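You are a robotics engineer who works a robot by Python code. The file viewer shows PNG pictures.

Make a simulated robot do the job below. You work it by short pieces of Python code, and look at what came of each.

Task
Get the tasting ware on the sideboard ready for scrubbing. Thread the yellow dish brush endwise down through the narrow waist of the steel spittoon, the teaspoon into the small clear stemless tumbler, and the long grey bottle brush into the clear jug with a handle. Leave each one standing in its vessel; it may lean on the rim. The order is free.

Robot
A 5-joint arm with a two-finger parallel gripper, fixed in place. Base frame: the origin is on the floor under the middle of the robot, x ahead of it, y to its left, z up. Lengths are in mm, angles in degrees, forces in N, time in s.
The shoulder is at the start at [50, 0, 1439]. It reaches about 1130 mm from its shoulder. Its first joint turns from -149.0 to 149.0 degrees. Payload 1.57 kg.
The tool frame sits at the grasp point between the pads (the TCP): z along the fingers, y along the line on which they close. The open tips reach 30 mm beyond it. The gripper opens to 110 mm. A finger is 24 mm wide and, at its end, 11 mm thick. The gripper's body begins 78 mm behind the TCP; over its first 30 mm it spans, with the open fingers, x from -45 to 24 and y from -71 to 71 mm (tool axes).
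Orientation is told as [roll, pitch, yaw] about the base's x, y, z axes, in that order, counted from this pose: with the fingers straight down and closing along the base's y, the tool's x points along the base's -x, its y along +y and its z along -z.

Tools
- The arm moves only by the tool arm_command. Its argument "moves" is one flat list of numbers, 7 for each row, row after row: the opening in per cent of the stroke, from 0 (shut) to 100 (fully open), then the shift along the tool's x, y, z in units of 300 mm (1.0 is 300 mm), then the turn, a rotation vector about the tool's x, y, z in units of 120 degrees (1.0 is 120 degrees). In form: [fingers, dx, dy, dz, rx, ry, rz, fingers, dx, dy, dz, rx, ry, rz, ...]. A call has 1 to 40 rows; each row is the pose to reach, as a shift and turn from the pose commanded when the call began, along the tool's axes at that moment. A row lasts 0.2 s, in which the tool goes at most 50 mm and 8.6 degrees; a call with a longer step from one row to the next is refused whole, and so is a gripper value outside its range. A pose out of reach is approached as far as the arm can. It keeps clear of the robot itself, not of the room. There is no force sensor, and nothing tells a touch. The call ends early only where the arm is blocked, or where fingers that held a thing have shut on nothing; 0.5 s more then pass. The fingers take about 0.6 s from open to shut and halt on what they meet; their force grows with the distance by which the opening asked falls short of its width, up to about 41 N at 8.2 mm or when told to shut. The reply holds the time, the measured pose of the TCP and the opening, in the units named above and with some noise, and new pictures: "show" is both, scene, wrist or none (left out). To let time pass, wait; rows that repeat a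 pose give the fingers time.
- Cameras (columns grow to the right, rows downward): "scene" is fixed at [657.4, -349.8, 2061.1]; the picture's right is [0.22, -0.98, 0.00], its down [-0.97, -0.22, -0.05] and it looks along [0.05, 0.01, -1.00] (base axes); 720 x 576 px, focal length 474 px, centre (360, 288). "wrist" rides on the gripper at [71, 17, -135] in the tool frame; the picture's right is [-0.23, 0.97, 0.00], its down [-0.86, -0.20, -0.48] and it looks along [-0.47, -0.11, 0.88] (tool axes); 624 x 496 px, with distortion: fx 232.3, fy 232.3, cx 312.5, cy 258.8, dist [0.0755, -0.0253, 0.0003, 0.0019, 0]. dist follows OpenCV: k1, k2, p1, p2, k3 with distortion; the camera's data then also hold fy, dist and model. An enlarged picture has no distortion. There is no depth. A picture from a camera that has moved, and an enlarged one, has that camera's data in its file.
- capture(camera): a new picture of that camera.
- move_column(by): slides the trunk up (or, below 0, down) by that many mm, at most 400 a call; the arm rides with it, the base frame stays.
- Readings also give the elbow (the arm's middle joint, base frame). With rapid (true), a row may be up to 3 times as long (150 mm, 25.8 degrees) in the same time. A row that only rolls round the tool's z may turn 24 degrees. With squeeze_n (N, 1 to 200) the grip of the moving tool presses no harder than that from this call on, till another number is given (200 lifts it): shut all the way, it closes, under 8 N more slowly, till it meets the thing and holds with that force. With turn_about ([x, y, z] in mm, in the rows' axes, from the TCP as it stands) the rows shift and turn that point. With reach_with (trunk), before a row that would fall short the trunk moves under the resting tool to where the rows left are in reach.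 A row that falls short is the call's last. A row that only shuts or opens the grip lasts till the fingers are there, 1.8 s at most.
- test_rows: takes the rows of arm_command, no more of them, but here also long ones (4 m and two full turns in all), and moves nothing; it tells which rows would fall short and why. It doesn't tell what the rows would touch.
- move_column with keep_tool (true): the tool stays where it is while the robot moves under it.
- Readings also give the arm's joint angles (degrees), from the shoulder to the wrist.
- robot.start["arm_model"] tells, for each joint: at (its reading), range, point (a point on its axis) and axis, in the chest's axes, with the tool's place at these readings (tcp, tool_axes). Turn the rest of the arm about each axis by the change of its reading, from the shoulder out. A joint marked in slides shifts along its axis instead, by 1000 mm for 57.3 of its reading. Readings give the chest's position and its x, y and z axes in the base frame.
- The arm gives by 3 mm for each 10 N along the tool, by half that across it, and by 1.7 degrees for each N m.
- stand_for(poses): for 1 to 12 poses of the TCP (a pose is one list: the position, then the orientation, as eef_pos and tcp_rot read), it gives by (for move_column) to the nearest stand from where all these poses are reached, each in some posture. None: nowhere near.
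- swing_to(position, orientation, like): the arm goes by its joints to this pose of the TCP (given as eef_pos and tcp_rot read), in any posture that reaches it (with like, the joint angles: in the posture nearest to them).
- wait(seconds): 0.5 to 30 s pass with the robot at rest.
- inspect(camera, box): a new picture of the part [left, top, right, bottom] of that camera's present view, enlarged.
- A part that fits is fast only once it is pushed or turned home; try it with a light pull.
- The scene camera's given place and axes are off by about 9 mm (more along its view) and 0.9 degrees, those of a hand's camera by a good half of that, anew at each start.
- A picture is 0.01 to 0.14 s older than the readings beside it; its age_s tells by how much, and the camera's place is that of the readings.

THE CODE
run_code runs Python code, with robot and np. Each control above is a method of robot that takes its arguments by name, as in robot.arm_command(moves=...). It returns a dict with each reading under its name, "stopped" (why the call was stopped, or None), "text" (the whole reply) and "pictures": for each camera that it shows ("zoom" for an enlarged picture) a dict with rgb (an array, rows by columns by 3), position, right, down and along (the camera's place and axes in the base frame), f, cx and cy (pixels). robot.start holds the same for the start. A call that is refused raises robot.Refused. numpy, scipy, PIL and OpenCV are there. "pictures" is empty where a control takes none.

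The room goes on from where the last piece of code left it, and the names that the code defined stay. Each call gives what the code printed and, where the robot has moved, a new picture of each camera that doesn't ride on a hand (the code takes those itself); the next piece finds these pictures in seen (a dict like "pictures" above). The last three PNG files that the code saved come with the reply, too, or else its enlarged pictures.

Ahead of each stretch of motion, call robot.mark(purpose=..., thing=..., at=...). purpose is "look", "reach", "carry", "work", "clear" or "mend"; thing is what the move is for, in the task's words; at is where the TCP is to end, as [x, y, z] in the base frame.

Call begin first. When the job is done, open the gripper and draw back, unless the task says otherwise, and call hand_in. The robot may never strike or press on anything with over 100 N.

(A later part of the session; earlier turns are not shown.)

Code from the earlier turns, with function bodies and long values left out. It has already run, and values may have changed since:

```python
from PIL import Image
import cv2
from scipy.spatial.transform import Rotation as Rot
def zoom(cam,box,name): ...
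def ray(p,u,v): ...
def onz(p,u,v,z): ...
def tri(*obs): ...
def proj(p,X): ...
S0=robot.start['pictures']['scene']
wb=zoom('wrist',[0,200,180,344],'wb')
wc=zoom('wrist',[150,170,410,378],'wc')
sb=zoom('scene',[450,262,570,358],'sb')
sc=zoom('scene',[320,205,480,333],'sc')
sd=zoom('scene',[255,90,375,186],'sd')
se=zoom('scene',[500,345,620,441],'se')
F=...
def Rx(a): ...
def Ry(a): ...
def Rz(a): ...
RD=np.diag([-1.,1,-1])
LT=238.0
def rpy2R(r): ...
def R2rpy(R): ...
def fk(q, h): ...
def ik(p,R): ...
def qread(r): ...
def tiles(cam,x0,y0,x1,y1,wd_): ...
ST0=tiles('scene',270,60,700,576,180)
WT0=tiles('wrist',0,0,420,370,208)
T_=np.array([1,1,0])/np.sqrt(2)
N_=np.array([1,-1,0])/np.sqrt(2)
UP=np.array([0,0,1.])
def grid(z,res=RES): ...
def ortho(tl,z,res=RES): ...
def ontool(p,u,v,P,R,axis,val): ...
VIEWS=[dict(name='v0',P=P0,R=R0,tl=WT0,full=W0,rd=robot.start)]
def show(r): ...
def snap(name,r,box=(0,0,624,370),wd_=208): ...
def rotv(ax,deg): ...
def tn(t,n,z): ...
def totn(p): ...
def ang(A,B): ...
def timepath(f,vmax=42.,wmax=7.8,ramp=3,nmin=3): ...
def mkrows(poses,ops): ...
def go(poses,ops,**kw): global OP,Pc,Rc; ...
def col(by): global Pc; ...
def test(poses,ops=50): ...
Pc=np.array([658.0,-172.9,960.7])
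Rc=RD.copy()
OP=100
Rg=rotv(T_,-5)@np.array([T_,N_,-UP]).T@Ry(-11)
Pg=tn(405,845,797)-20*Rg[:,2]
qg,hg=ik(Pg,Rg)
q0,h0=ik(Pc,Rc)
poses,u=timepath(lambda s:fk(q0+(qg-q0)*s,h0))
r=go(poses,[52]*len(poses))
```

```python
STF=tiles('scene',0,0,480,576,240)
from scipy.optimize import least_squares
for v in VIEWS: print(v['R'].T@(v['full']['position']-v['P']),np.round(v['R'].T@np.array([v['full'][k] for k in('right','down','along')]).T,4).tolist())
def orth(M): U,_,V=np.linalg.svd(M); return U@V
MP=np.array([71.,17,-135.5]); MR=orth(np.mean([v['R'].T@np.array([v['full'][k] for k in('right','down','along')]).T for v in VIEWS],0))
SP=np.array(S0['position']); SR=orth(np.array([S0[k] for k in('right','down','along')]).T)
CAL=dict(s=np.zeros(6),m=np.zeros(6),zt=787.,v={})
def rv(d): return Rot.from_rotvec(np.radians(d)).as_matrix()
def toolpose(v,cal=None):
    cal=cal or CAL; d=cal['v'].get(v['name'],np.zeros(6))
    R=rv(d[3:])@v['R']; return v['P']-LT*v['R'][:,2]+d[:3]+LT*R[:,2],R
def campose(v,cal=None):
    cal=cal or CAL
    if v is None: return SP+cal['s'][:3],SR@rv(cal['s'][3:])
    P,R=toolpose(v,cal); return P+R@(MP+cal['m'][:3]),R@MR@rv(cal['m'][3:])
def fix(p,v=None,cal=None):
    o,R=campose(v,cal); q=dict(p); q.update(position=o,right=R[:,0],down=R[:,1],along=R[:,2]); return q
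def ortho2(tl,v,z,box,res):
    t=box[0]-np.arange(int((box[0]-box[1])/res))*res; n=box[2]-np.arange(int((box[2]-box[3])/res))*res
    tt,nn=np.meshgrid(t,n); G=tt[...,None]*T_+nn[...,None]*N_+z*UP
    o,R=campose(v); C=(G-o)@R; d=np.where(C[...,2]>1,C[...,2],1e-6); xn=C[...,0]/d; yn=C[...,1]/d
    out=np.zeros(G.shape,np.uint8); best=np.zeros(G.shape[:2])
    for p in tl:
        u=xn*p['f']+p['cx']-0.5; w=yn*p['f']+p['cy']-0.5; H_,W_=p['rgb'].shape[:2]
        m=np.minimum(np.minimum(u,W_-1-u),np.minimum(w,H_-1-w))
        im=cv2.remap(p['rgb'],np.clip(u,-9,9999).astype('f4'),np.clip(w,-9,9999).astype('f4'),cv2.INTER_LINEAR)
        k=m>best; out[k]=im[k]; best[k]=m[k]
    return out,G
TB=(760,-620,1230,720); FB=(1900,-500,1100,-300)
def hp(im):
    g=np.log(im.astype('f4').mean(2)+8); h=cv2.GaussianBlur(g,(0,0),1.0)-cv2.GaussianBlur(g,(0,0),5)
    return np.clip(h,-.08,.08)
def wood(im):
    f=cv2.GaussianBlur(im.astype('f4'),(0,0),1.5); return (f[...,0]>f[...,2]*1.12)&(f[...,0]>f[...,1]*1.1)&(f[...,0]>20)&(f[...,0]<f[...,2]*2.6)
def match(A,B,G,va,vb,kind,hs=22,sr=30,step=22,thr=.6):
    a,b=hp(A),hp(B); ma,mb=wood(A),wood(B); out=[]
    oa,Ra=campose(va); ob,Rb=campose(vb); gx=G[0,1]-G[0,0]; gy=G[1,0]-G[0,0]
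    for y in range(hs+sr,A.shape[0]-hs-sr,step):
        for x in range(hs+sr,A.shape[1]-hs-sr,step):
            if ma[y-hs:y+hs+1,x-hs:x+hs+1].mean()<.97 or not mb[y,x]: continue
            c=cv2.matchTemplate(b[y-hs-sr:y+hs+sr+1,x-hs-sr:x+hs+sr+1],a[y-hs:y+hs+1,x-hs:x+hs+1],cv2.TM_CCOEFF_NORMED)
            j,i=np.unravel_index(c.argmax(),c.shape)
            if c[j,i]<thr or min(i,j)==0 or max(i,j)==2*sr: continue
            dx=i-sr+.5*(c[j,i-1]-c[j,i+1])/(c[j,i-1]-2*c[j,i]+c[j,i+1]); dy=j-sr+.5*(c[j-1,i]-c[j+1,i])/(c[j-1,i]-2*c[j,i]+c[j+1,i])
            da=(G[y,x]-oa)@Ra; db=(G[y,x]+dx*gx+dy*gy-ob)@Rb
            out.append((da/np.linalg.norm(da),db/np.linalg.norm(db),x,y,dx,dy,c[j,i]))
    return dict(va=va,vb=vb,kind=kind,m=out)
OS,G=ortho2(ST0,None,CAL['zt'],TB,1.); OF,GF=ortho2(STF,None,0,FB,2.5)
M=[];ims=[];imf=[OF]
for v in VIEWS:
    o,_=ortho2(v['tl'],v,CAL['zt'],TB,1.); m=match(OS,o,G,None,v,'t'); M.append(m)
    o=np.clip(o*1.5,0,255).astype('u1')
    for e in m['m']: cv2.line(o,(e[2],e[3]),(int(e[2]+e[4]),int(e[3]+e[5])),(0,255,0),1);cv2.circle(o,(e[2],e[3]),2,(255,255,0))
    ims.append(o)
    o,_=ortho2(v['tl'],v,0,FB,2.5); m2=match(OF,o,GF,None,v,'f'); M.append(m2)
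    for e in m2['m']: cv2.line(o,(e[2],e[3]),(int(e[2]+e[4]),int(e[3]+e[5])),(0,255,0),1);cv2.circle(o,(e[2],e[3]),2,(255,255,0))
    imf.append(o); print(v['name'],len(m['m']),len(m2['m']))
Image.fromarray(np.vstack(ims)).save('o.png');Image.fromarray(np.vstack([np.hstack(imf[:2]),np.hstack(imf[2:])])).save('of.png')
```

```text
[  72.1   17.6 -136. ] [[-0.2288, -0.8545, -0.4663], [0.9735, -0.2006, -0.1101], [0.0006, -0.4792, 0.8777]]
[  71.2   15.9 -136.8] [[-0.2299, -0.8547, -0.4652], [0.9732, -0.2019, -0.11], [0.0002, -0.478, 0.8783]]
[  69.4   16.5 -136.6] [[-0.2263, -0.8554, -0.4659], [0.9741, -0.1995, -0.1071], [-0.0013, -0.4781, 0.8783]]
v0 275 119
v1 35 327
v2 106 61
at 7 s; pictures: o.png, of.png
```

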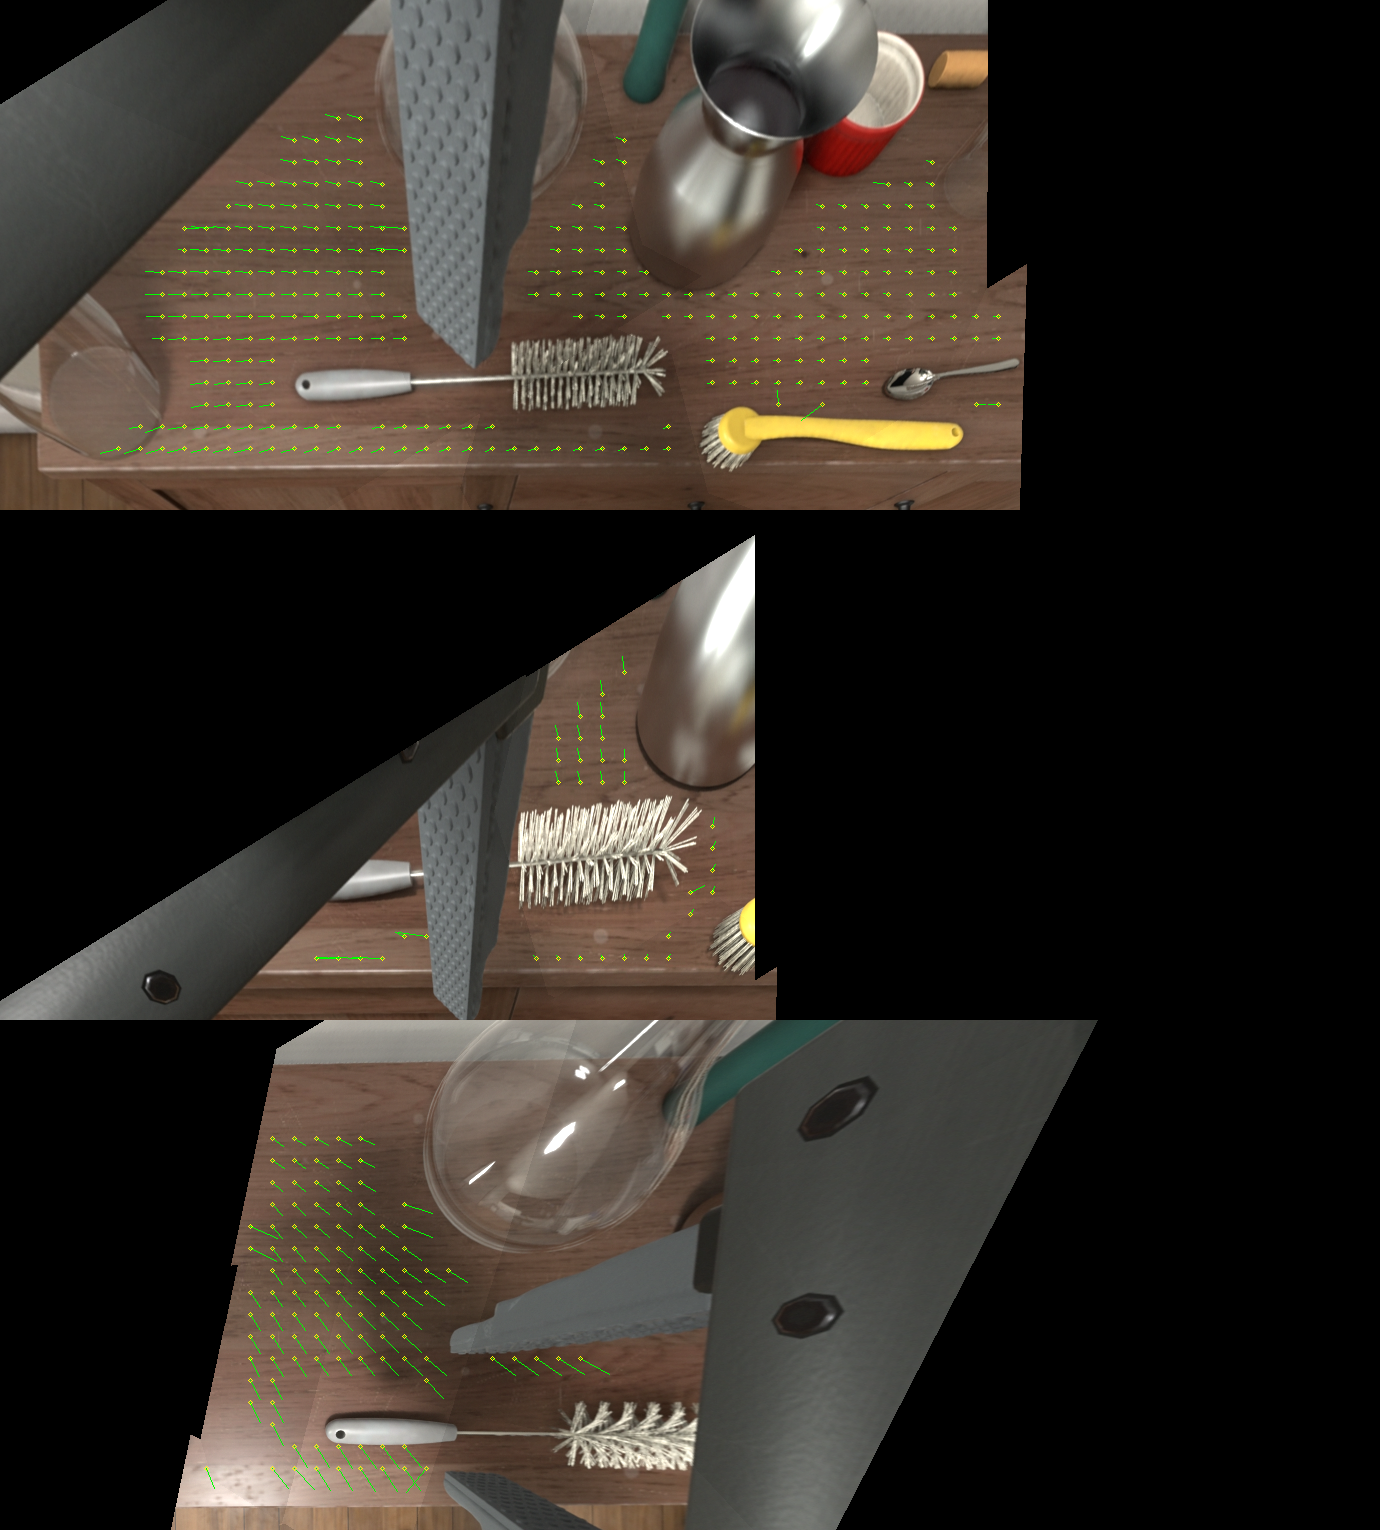

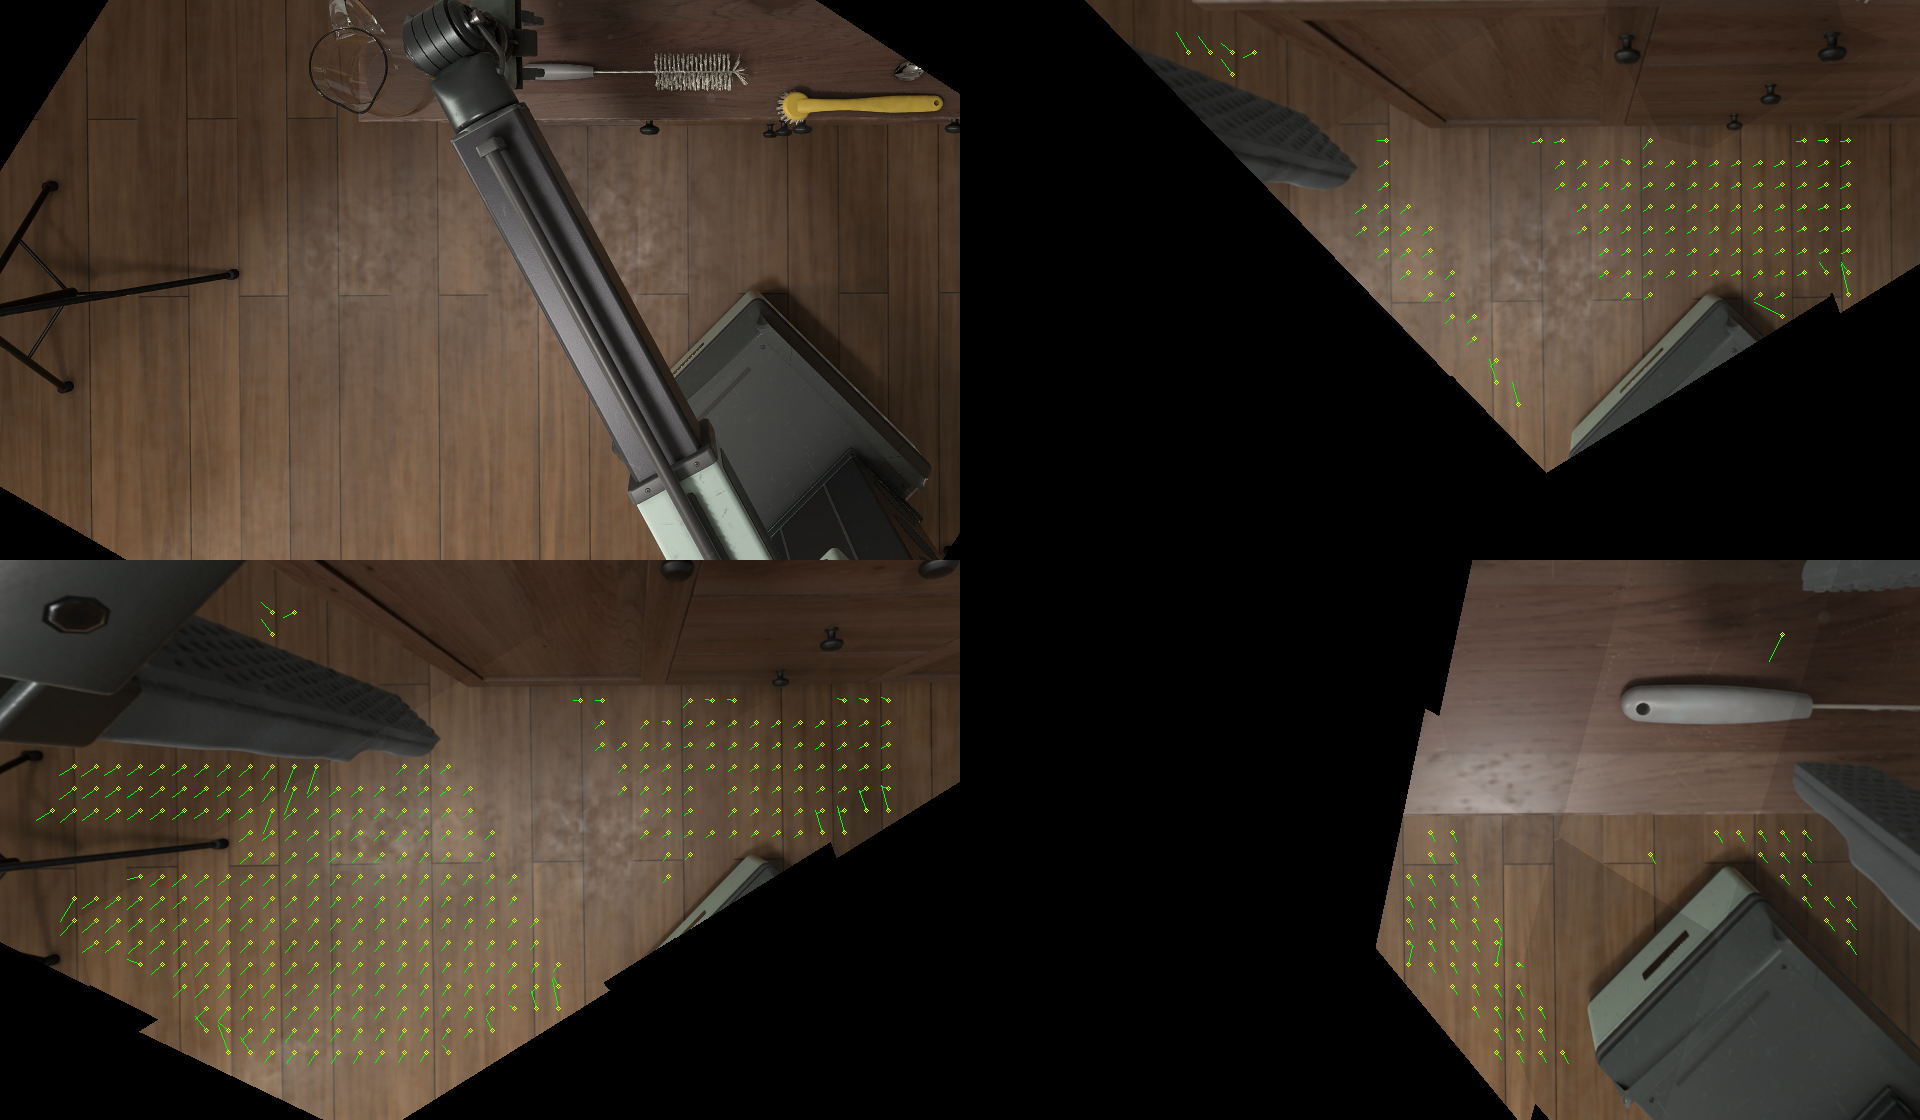

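```python
def bundle(M,extra=None):
    global CAL
    names=sorted({m['vb']['name'] for m in M})
    D=[(m,np.array([e[0] for e in m['m']]),np.array([e[1] for e in m['m']])) for m in M if len(m['m'])>3]
    def unp(x): return dict(s=x[:6],m=x[6:12],zt=x[12],v={n:x[13+6*i:19+6*i] for i,n in enumerate(names)})
    def errs(c):
        E=[]
        for m,a,b in D:
            z=c['zt'] if m['kind']=='t' else 0
            oa,Ra=campose(m['va'],c); ob,Rb=campose(m['vb'],c); A=a@Ra.T; B=b@Rb.T
            E.append(((oa+A*((z-oa[2])/A[:,2:]))-(ob+B*((z-ob[2])/B[:,2:])))[:,:2]/(1. if m['kind']=='t' else 2.5))
        return E
    def res(x,Wt):
        c=unp(x); o=[(e*w[:,None]).ravel()/1.0 for e,w in zip(errs(c),Wt)]
        o+=[c['s']/[9,9,12,.9,.9,.9],c['m']/[5,5,5,.5,.5,.5]]+[d/[.6,.6,.5,.12,.12,.12] for d in c['v'].values()]
        if extra: o.append(extra(c))
        return np.concatenate(o)
    x=np.r_[CAL['s'],CAL['m'],CAL['zt'],np.concatenate([CAL['v'].get(n,np.zeros(6)) for n in names])]
    for sc_ in (20,5,2,1,.7,.7):
        Wt=[1/(1+(np.linalg.norm(e,axis=1)/sc_)**2) for e in errs(unp(x))]
        s=least_squares(res,x,args=(Wt,)); x=s.x
    CAL=unp(x); sd_=np.sqrt(np.diag(np.linalg.inv(s.jac.T@s.jac)))
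    with np.printoptions(precision=2):
        print('s',CAL['s'],sd_[:6],'\nm',CAL['m'],sd_[6:12],'\nzt',CAL['zt'],sd_[12]); print(CAL['v'])
    print([(m['vb']['name'],m['kind'],len(e),round(float(np.median(np.linalg.norm(e,axis=1))),2)) for (m,_,_),e in zip(D,errs(CAL))])
bundle(M)
def rematch(views,sr=6):
    global OS,G,OF,GF
    OS,G=ortho2(ST0,None,CAL['zt'],TB,1.); OF,GF=ortho2(STF,None,0,FB,2.5); M=[]
    for v in views:
        M.append(match(OS,ortho2(v['tl'],v,CAL['zt'],TB,1.)[0],G,None,v,'t',sr=sr))
        M.append(match(OF,ortho2(v['tl'],v,0,FB,2.5)[0],GF,None,v,'f',sr=sr))
    return M
M=rematch(VIEWS); bundle(M)
v0=VIEWS[0]
for uv,y in [((79,139),-55),((112,213),-55),((521,39),55),((525,123),55)]:
    print(ontool(fix(WT0[8],v0),*uv,*toolpose(v0),1,y),ontool(fix(WT0[8],v0),*uv,*toolpose(v0),2,30))
h2=zoom('wrist',[210,140,410,300],'h2')
```

```text
s [-5.43  1.88 -1.81 -0.14 -0.49 -0.13] [1.06 1.31 4.49 0.04 0.06 0.37] 
m [ 5.16  1.28  2.75  0.39 -0.36  0.03] [0.96 1.28 2.61 0.08 0.2  0.32] 
zt 800.2902088933848 1.9033347817022626
{'v0': array([-0.06, -0.09,  0.07, -0.02,  0.01, -0.04]), 'v1': array([ 0.02,  0.06, -0.18, -0.02,  0.01, -0.04]), 'v2': array([ 0.06,  0.02,  0.07, -0.  , -0.02,  0.07])}
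[('v0', 't', 275, 0.19), ('v0', 'f', 119, 0.24), ('v1', 't', 35, 0.36), ('v1', 'f', 327, 0.29), ('v2', 't', 106, 0.36), ('v2', 'f', 61, 0.31)]
s [-5.48  1.89 -1.8  -0.15 -0.49 -0.15] [1.03 1.26 4.47 0.04 0.06 0.37] 
m [ 5.23  1.2   2.86  0.39 -0.35  0.01] [0.94 1.27 2.59 0.08 0.2  0.32] 
zt 800.1486218730848 1.8639398832919534
{'v0': array([-0.04, -0.01,  0.09, -0.01,  0.01, -0.05]), 'v1': array([-0.  , -0.02, -0.23, -0.02,  0.01, -0.03]), 'v2': array([ 0.07,  0.02,  0.11, -0.  , -0.  ,  0.07])}
[('v0', 't', 256, 0.1), ('v0', 'f', 119, 0.14), ('v1', 't', 34, 0.31), ('v1', 'f', 310, 0.15), ('v2', 't', 112, 0.11), ('v2', 'f', 66, 0.38)]
[ 13.3 -55.   25.7] [ 11.6 -57.   30. ]
[ -9.5 -55.   26.4] [-11.5 -56.7  30. ]
[13.4 55.  27.2] [12.3 55.6 30. ]
[-10.9  55.   31.5] [-10.   54.7  30. ]
at 7 s; pictures: h2.png
```

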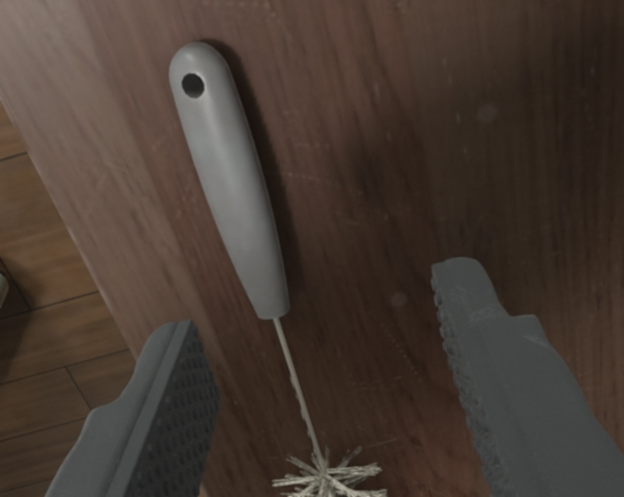

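```python
v2=VIEWS[2]
for k,o in F.items():
    obs=[(fix(o[0][0]),*o[0][1:]),(fix(o[1][0],v0),*o[1][1:])]
    if k=='ghole': obs.append((fix(h2,v2),192,85))
    if k=='gjun': obs.append((fix(h2,v2),275,316))
    X,e=tri(*obs); print(k,totn(X),e)
h=fix(h2,v2)
for uv in [(196,42),(168,80),(229,66),(188,152),(251,138),(212,216),(271,202),(257,315),(289,308)]:
    print(uv,totn(onz(h,*uv,812)))
def ellipse_pts(p,c,r,z):
    a=np.linspace(0,2*np.pi,90); return proj(p,np.c_[c[0]+r*np.cos(a),c[1]+r*np.sin(a),0*a+z])
def fitcirc(X):
    A=np.c_[2*X[:,:2],np.ones(len(X))]; s=np.linalg.lstsq(A,(X[:,:2]**2).sum(1),rcond=None)[0]
    r=np.sqrt(s[2]+s[0]**2+s[1]**2); return np.r_[s[:2],X[0,2]],round(r,1),round(np.std(np.linalg.norm(X[:,:2]-s[:2],axis=1)),2)
def circ(p,pts,z):
    c,r,e=fitcirc(np.array([onz(p,*q,z) for q in pts])); return totn(c),r,e
rim=[(168,215),(190,165),(240,126),(300,114),(360,129),(405,172),(427,235),(412,300),(370,346)]
for z in (960,980,1000,1020,1040): print('jug rim',circ(fix(sd),rim,z))
im=np.clip((WT0[8]['rgb'].astype('f4')-35)*3,0,255).astype('u1')[220:380,360:560]
Image.fromarray(im).resize((1000,800),Image.BICUBIC).save('a.png')
im=np.clip((sd['rgb'].astype('f4')-30)*3,0,255).astype('u1')
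Image.fromarray(im).resize((1440,1152),Image.BICUBIC).save('b.png')
```

```text
yhole [-178.8  776.7  814.3] [0.2, 0.2]
yneck [ 32.6 771.1 831.8] [0.7, 0.7]
spneck [-162.5  830.6  811.4] [0.2, 0.2]
ghole [436.8 820.2 816. ] [0.4, 0.3, 0.2]
gjun [337.3 821.7 818.8] [0.6, 1.2, 1.0]
gbr [244.4 821.2 825.8] [0.1, 0.1]
gtip [128.7 821.1 843. ] [1.2, 1.2]
spot1 [-66.  932.4 800.2] [0.1, 0.1]
knot [-43.9 956.7 800. ] [0.4, 0.4]
spot2 [160.5 783.9 801. ] [0.0, 0.0]
spot3 [341.5 860.8 889.2] [33.7, 33.7]
corner [700.8 748.  795.2] [0.1, 0.1]
knob [259.7 738.2 658.7] [0.1, 0.1]
cork [-165.2 1123.4  811.2] [0.0, 0.0]
spit [ 64.7 980.6 946.7] [2.0, 2.0]
(196, 42) [448.9 825.6 812. ]
(168, 80) [439.5 812.  812. ]
(229, 66) [438.4 834.  812. ]
(188, 152) [412.9 809.9 812. ]
(251, 138) [411.6 834.1 812. ]
(212, 216) [385.5 810.2 812. ]
(271, 202) [384.6 834.3 812. ]
(257, 315) [334.7 813.9 812. ]
(289, 308) [333.9 828.4 812. ]
jug rim (array([651.4, 815. , 960. ]), np.float64(51.5), np.float64(0.26))
jug rim (array([643.5, 813.1, 980. ]), np.float64(50.6), np.float64(0.25))
jug rim (array([ 635.5,  811.1, 1000. ]), np.float64(49.7), np.float64(0.25))
jug rim (array([ 627.6,  809.1, 1020. ]), np.float64(48.7), np.float64(0.24))
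jug rim (array([ 619.6,  807.2, 1040. ]), np.float64(47.8), np.float64(0.24))
at 7 s; pictures: a.png, b.png
```

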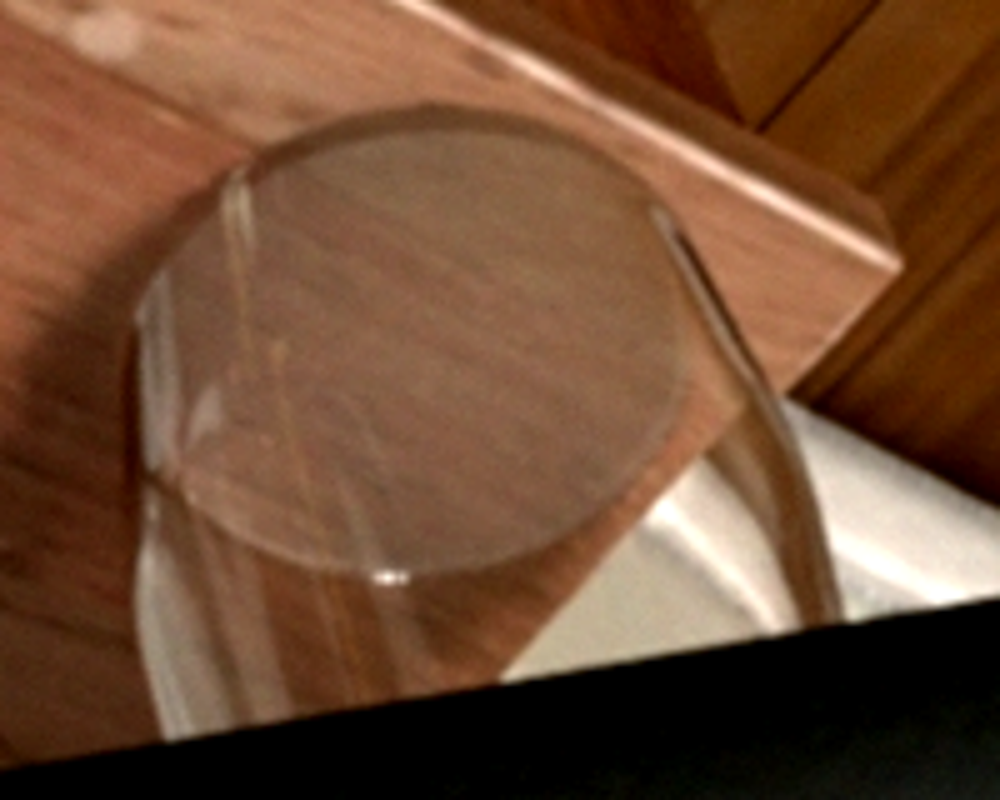

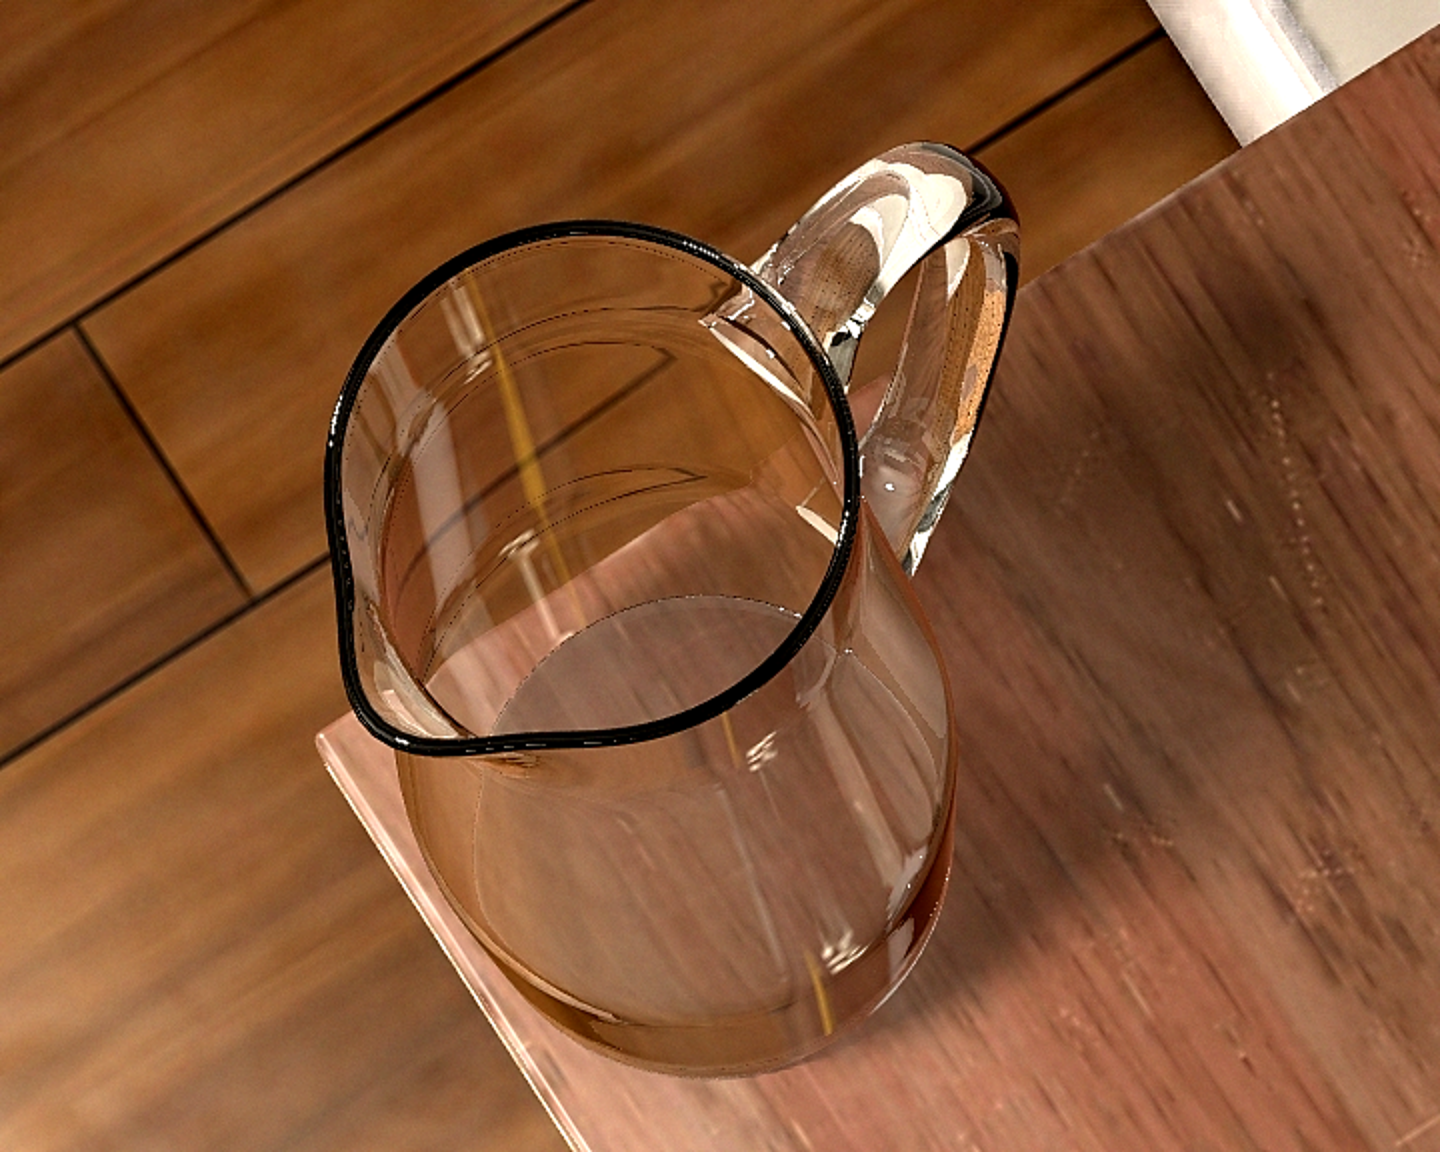

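```python
jw=[(360+x/5,220+y/5) for x,y in [(450,130),(570,155),(660,230),(690,350),(640,470),(520,555),(390,578),(260,550),(185,490),(320,155)]]
js=[(x/2,y/2) for x,y in [(700,596),(790,611),(600,620),(530,675),(483,780),(478,870),(500,940),(880,680),(930,770)]]
for z in (800,805,810,815): print(circ(fix(WT0[8],v0),jw,z),circ(fix(sd),js,z))
ss_=[(283,75),(452,243),(283,412),(113,243),(160,125),(402,124),(403,362),(163,362)]
sw=[(165,255),(185,212),(235,196),(300,207),(360,240),(405,293),(418,345),(390,377),(335,387),(270,368),(215,333),(178,292)]
for z in (940,945,950,955): print(circ(fix(sb),ss_,z),circ(fix(wb,v0),sw,z))
wai=[(162,245),(257,150),(257,342),(190,178),(190,313),(295,158),(308,327)]
for z in (890,900,910,920): print('waist',circ(fix(sb),wai,z))
tr=[(278,268),(375,171),(473,268),(375,365),(306,199),(444,199),(444,337),(306,337)]
for z in (880,890,900): print('tumb',circ(fix(se),tr,z))
tb=[(211,235),(291,154),(372,235),(291,315)]
print('tumb base',circ(fix(se),tb,800))
for z in (1250,1300,1350,1400,1450): print('shelf',[totn(onz(fix(S0),*q,z)) for q in [(420,100),(548,18),(700,515)]])
im=np.clip((se['rgb'].astype('f4')-35)*4,0,255).astype('u1')[130:390,190:500]
Image.fromarray(im).resize((1240,1040),Image.BICUBIC).save('a.png')
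sh=zoom('scene',[390,0,570,144],'sh')
```

```text
(array([635.3, 813.7, 800. ]), np.float64(52.8), np.float64(0.59)) (array([634.9, 811.1, 800. ]), np.float64(52.0), np.float64(0.55))
(array([632.2, 810.9, 805. ]), np.float64(52.3), np.float64(0.59)) (array([633.3, 810.7, 805. ]), np.float64(51.8), np.float64(0.54))
(array([629. , 808.2, 810. ]), np.float64(51.8), np.float64(0.58)) (array([631.6, 810.3, 810. ]), np.float64(51.6), np.float64(0.54))
(array([625.9, 805.4, 815. ]), np.float64(51.3), np.float64(0.58)) (array([629.9, 809.9, 815. ]), np.float64(51.4), np.float64(0.54))
(array([ 65.8, 983. , 940. ]), np.float64(66.2), np.float64(0.23)) (array([ 60.7, 991.8, 940. ]), np.float64(66.8), np.float64(0.9))
(array([ 66.5, 981.8, 945. ]), np.float64(65.9), np.float64(0.23)) (array([ 63.8, 985.8, 945. ]), np.float64(65.9), np.float64(0.89))
(array([ 67.1, 980.6, 950. ]), np.float64(65.6), np.float64(0.23)) (array([ 66.8, 979.8, 950. ]), np.float64(65.1), np.float64(0.88))
(array([ 67.8, 979.3, 955. ]), np.float64(65.3), np.float64(0.23)) (array([ 69.9, 973.8, 955. ]), np.float64(64.2), np.float64(0.87))
waist (array([ 63.4, 986.2, 890. ]), np.float64(39.2), np.float64(0.18))
waist (array([ 64.7, 983.8, 900. ]), np.float64(38.8), np.float64(0.18))
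waist (array([ 66. , 981.4, 910. ]), np.float64(38.5), np.float64(0.18))
waist (array([ 67.3, 979. , 920. ]), np.float64(38.2), np.float64(0.18))
tumb (array([-207.1, 1017. ,  880. ]), np.float64(39.6), np.float64(0.36))
tumb (array([-203.6, 1014.4,  890. ]), np.float64(39.3), np.float64(0.36))
tumb (array([-200. , 1011.7,  900. ]), np.float64(38.9), np.float64(0.35))
tumb base (array([-204.3, 1015.1,  800. ]), np.float64(35.0), np.float64(0.09))
shelf [array([ 473.8,  985.2, 1250. ]), array([ 477.4, 1253.1, 1250. ]), array([-367.7,  998.9, 1250. ])]
shelf [array([ 457.8,  968. , 1300. ]), array([ 461.2, 1219.4, 1300. ]), array([-331.7,  980.8, 1300. ])]
shelf [array([ 441.8,  950.8, 1350. ]), array([ 445. , 1185.7, 1350. ]), array([-295.7,  962.8, 1350. ])]
shelf [array([ 425.8,  933.6, 1400. ]), array([ 428.8, 1151.9, 1400. ]), array([-259.7,  944.8, 1400. ])]
shelf [array([ 409.9,  916.4, 1450. ]), array([ 412.6, 1118.2, 1450. ]), array([-223.7,  926.7, 1450. ])]
at 7 s; pictures: a.png, sh.png
```

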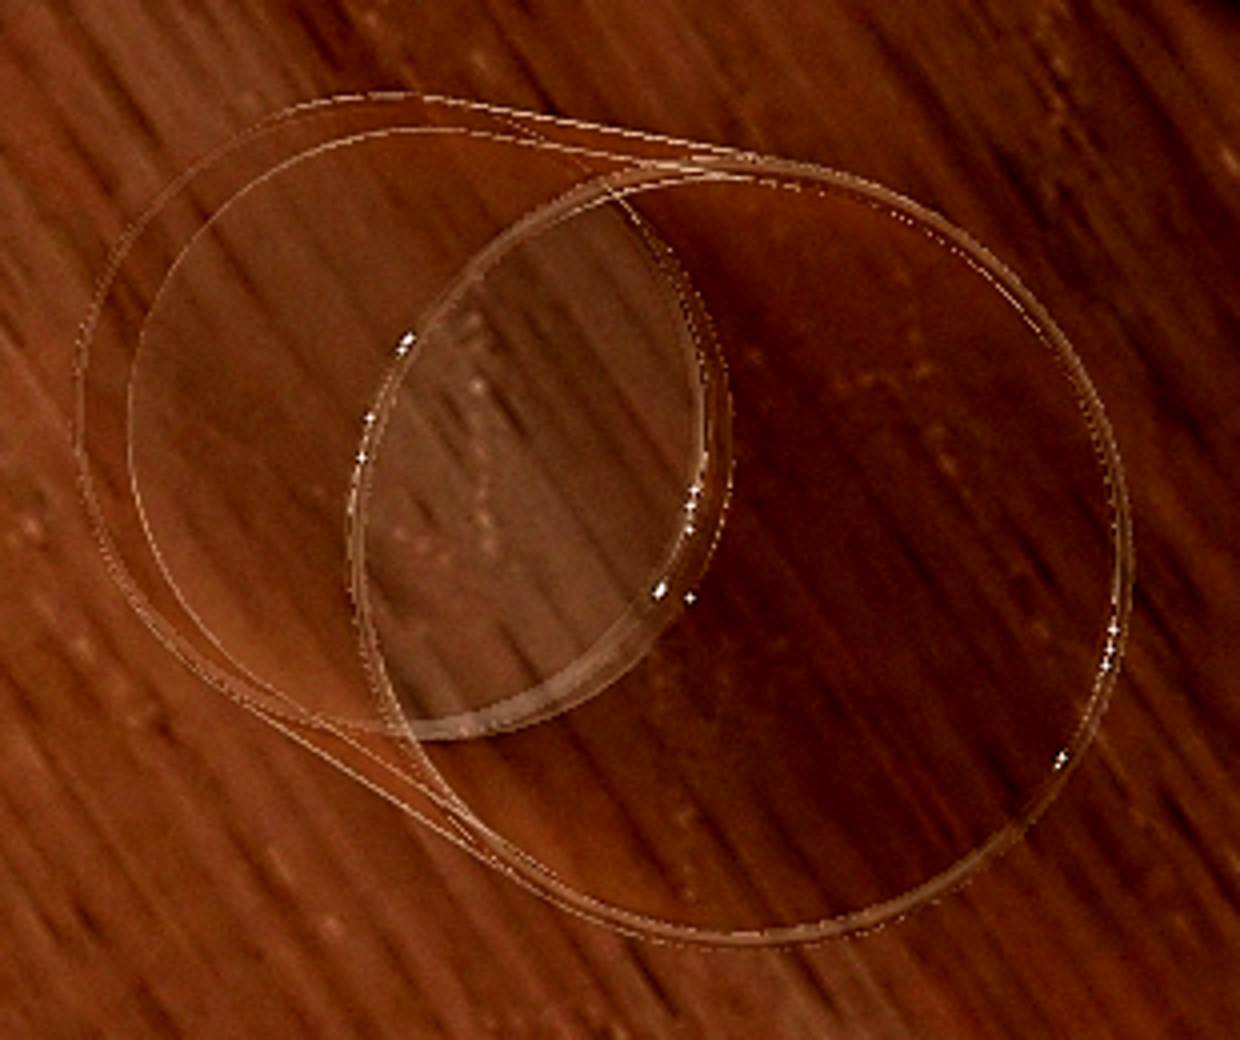

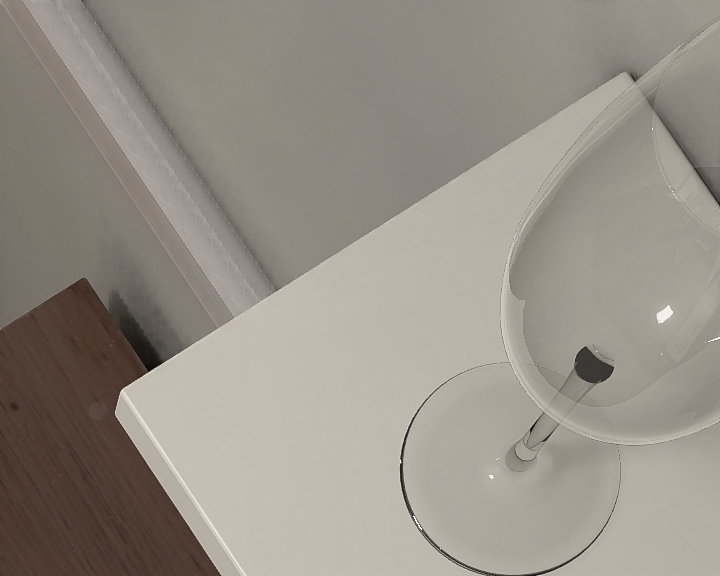

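```python
Rg=np.array([T_,N_,-UP]).T@Ry(-11)
Pg=tn(400,822,834)
def jmove(Pt,Rt,op=None,**kw):
    q0,h0=ik(Pc,Rc); q1,h1=ik(Pt,Rt); print('q',q0,q1,h0,h1)
    poses,u=timepath(lambda s:fk(q0+(q1-q0)*s,h0),**kw)
    return go(poses,OP if op is None else op)
robot.mark(purpose='reach',thing='long grey bottle brush',at=Pg.round().tolist())
r=jmove(Pg,Rg)
r=col(865-r['eef_pos'][2])
print(totn(r['eef_pos']))
v3=snap('v3',r)
M+=rematch([v3],sr=8); bundle(M)
h3=zoom('wrist',[210,150,430,326],'h3')
g=zoom('scene',[270,120,420,240],'g')
```

```text
q [ 17.  892.1 -12.  -90.8 118.4] [ 17.5 887.2  -9.8 -95.1 117.1] 1198.7 1067.627269660544
{'stopped': None, 'time_s': 8.5, 'eef_pos': [863.8, -298.0, 964.2], 'tcp_rot': [0.0, -11.0, -135.1], 'opening': 56.9, 'joint angles': [17.5, 0.0, 0.0, 21.0, -9.7, -95.0, 117.1], 'chest position': [-0.1, 0.1, 1198.4], 'trunk travel left (down, up)': [-694.0, 276.0]}
err [-0.3  0.4 -0.9] 0.1
{'stopped': None, 'time_s': 10.1, 'eef_pos': [863.9, -298.2, 864.6], 'tcp_rot': [0.0, -11.1, -135.1], 'opening': 56.9, 'joint angles': [17.5, 0.0, 0.0, 21.0, -9.7, -95.0, 117.1], 'chest position': [0.4, 0.6, 1100.1], 'trunk travel left (down, up)': [-595.0, 375.0]}
err [-0.2  0.2 -1.3] 0.14
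[400.  821.7 864.6]
s [-5.32  1.89  1.72 -0.15 -0.5  -0.15] [0.97 1.2  3.9  0.04 0.06 0.36] 
m [ 5.25  1.62  0.63  0.41 -0.35  0.  ] [0.88 1.17 2.21 0.07 0.2  0.3 ] 
zt 801.4398510972808 1.6727965706505687
{'v0': array([-0.04, -0.04,  0.13, -0.01,  0.  , -0.06]), 'v1': array([-0.05,  0.02, -0.54, -0.01, -0.  , -0.04]), 'v2': array([ 0.19,  0.14, -0.2 , -0.01,  0.  ,  0.07]), 'v3': array([-0.07, -0.12,  0.6 ,  0.03, -0.01,  0.02])}
[('v0', 't', 256, 0.1), ('v0', 'f', 119, 0.14), ('v1', 't', 34, 0.32), ('v1', 'f', 310, 0.15), ('v2', 't', 112, 0.12), ('v2', 'f', 66, 0.38), ('v3', 't', 61, 0.18), ('v3', 'f', 47, 0.5)]
at 10 s; pictures: scene, v3.png, h3.png, g.png
```

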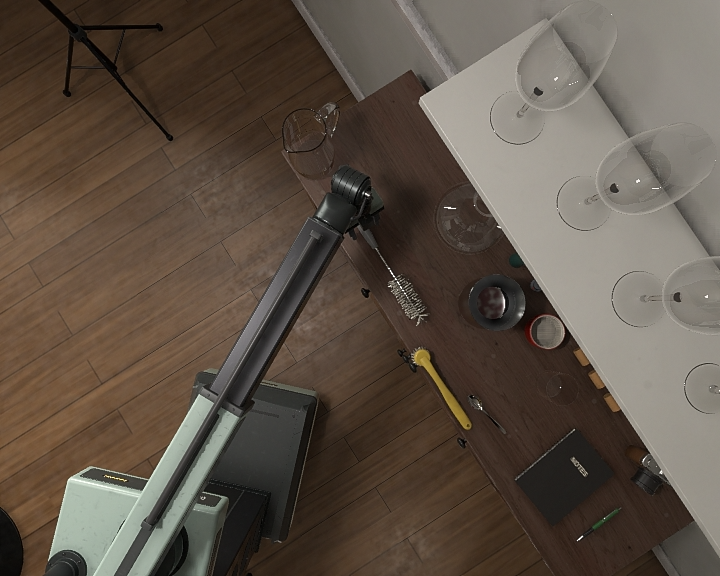

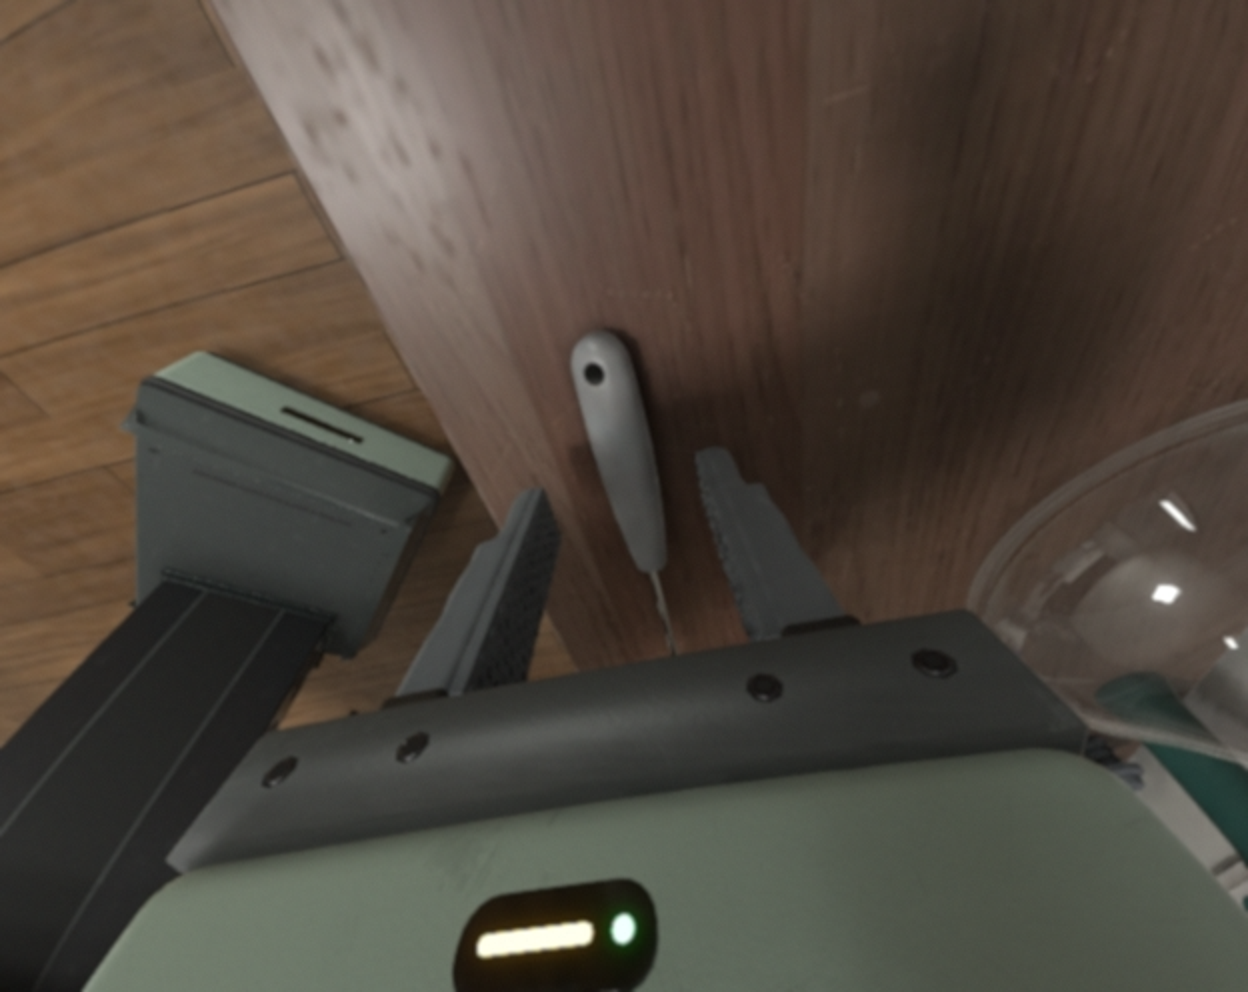

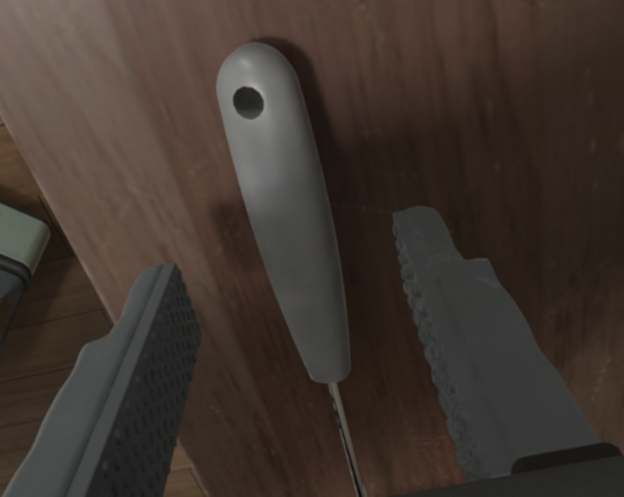

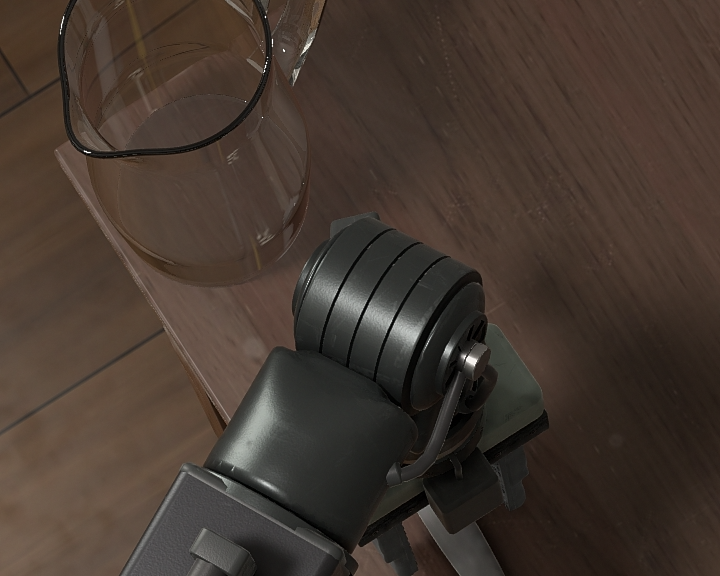

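```python
def cdir(p,u,v): return np.array([(u-p['cx'])/p['f'],(v-p['cy'])/p['f'],1])
TIPS=[(cdir(WT0[8],79,139),1,-1,110.2),(cdir(WT0[8],112,213),-1,-1,110.2),(cdir(WT0[8],521,39),1,1,110.2),
      (cdir(h3,176,263),1,-1,56.9),(cdir(h3,392,213),1,1,56.9)]
def tipres(c):
    o=MP+c['m'][:3]; R=MR@rv(c['m'][3:]); ex=[];ey=[]
    for d,sx,sy,op in TIPS:
        d=R@d; X=o+d*(30-o[2])/d[2]; ex.append(X[0]-12*sx); ey.append(sy*X[1]-op/2)
    ey=np.array(ey); return np.r_[np.array(ex)/.7,(ey-ey.mean())/.4,(ey.mean()-.5)/.6]
print(tipres(CAL)); bundle(M,tipres); print(tipres(CAL))
X,e=tri((fix(sc),160,55),(fix(wc,v0),351,252),(fix(h2,v2),192,85),(fix(h3,v3),248,103)); print(totn(X),e)
r=col(CAL['zt']+34-r['eef_pos'][2])
r=go([(Pc,Rc)],0)
h4=zoom('wrist',[210,150,430,326],'h4')
rG=r
```

```text
[-1.8 -0.9 -0.7 -1.8 -0.8  1.8  1.  -0.7  0.5 -2.5  2.1]
s [-5.6   2.23 -2.45 -0.15 -0.49  0.04] [0.81 0.88 2.01 0.03 0.04 0.19] 
m [ 4.87  2.01  3.14  0.41 -0.44  0.16] [0.5  0.41 1.07 0.06 0.13 0.16] 
zt 799.6275385408024 0.7748109073838532
{'v0': array([ 0.04, -0.16, -0.13, -0.01, -0.  , -0.06]), 'v1': array([ 0.03, -0.06, -0.36, -0.01, -0.01, -0.05]), 'v2': array([ 0.04,  0.31, -0.16,  0.01,  0.04,  0.06]), 'v3': array([-0.08, -0.1 ,  0.78,  0.06,  0.02,  0.01])}
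[('v0', 't', 256, 0.1), ('v0', 'f', 119, 0.13), ('v1', 't', 34, 0.32), ('v1', 'f', 310, 0.15), ('v2', 't', 112, 0.12), ('v2', 'f', 66, 0.37), ('v3', 't', 61, 0.2), ('v3', 'f', 47, 0.51)]
[-0.6  0.8  0.  -0.7  0.   0.3 -0.3  0.3  0.1 -0.5  0.8]
[436.6 820.4 815.6] [0.4, 0.3, 0.3, 0.2]
{'stopped': None, 'time_s': 10.9, 'eef_pos': [862.9, -299.7, 833.0], 'tcp_rot': [0.0, -11.1, -135.1], 'opening': 56.9, 'joint angles': [17.5, 0.0, 0.0, 21.0, -9.7, -95.0, 117.1], 'chest position': [0.2, -0.2, 1067.5], 'trunk travel left (down, up)': [-564.0, 406.0]}
err [-1.2 -1.3 -1.9] 0.14
{'stopped': None, 'time_s': 12.1, 'eef_pos': [863.5, -298.7, 836.5], 'tcp_rot': [0.0, -11.1, -135.1], 'opening': 23.0, 'joint angles': [17.5, 0.0, 0.0, 21.0, -9.7, -95.0, 117.1], 'chest position': [0.2, 0.0, 1068.7], 'trunk travel left (down, up)': [-564.0, 406.0]}
err [-0.6 -0.3  1.6] 0.14
at 12 s; pictures: scene, h4.png
```

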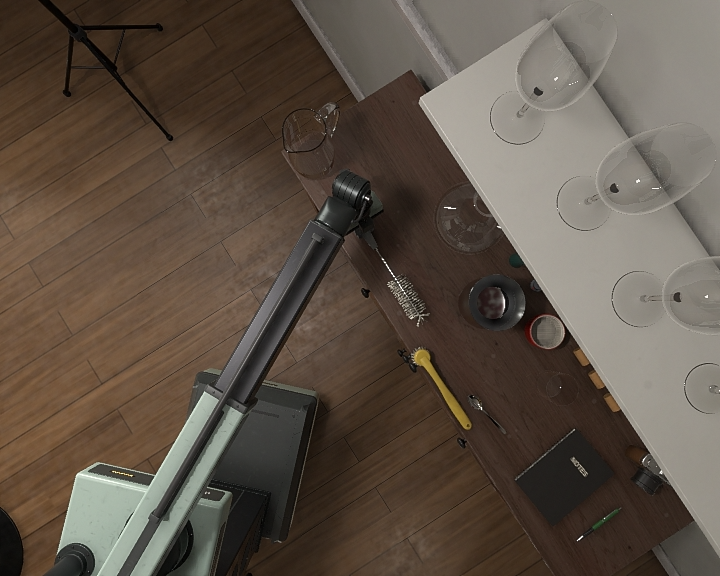

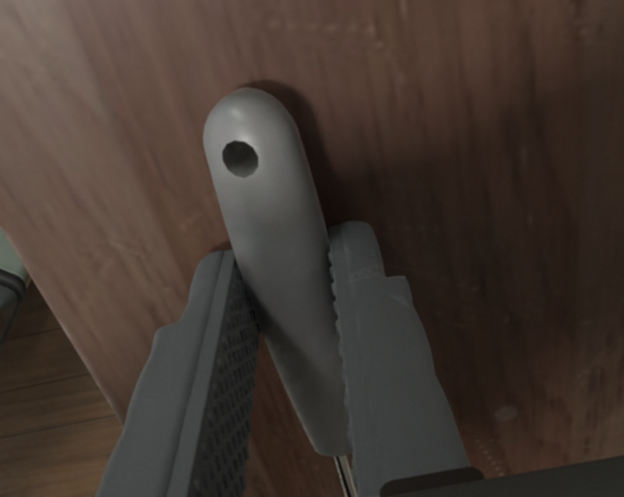

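```python
def intool(p,u,v,axis,val):
    o=MP+CAL['m'][:3]; d=MR@rv(CAL['m'][3:])@cdir(p,u,v); return o+d*(val-o[axis])/d[axis]
for uv in [(438,548),(461,540),(481,527),(491,490),(449,502),(303,355),(378,305),(402,518),(480,464)]: print(totn(onz(fix(sc),*uv,837)))
robot.mark(purpose='carry',thing='long grey bottle brush into the clear jug',at=[1040,-118,1105])
Pc[2]=834.3
r=col(60)
h5=zoom('wrist',[210,150,430,326],'h5')
g5=zoom('scene',[320,205,480,333],'g5')
```

```text
[108.5 800.8 837. ]
[105.3 814.3 837. ]
[105.4 827.9 837. ]
[120.1 844.2 837. ]
[127.1 820.2 837. ]
[242.6 795.1 837. ]
[243.8 846.8 837. ]
[133.8 792.7 837. ]
[135.9 846.9 837. ]
{'stopped': None, 'time_s': 13.4, 'eef_pos': [863.7, -299.3, 895.8], 'tcp_rot': [0.0, -11.0, -135.1], 'opening': 23.0, 'joint angles': [17.5, 0.0, 0.0, 21.0, -9.7, -95.0, 117.1], 'chest position': [0.6, -0.3, 1128.4], 'trunk travel left (down, up)': [-624.0, 346.0]}
err [-0.4 -0.9  1.5] 0.1
at 13 s; pictures: scene, h5.png, g5.png
```

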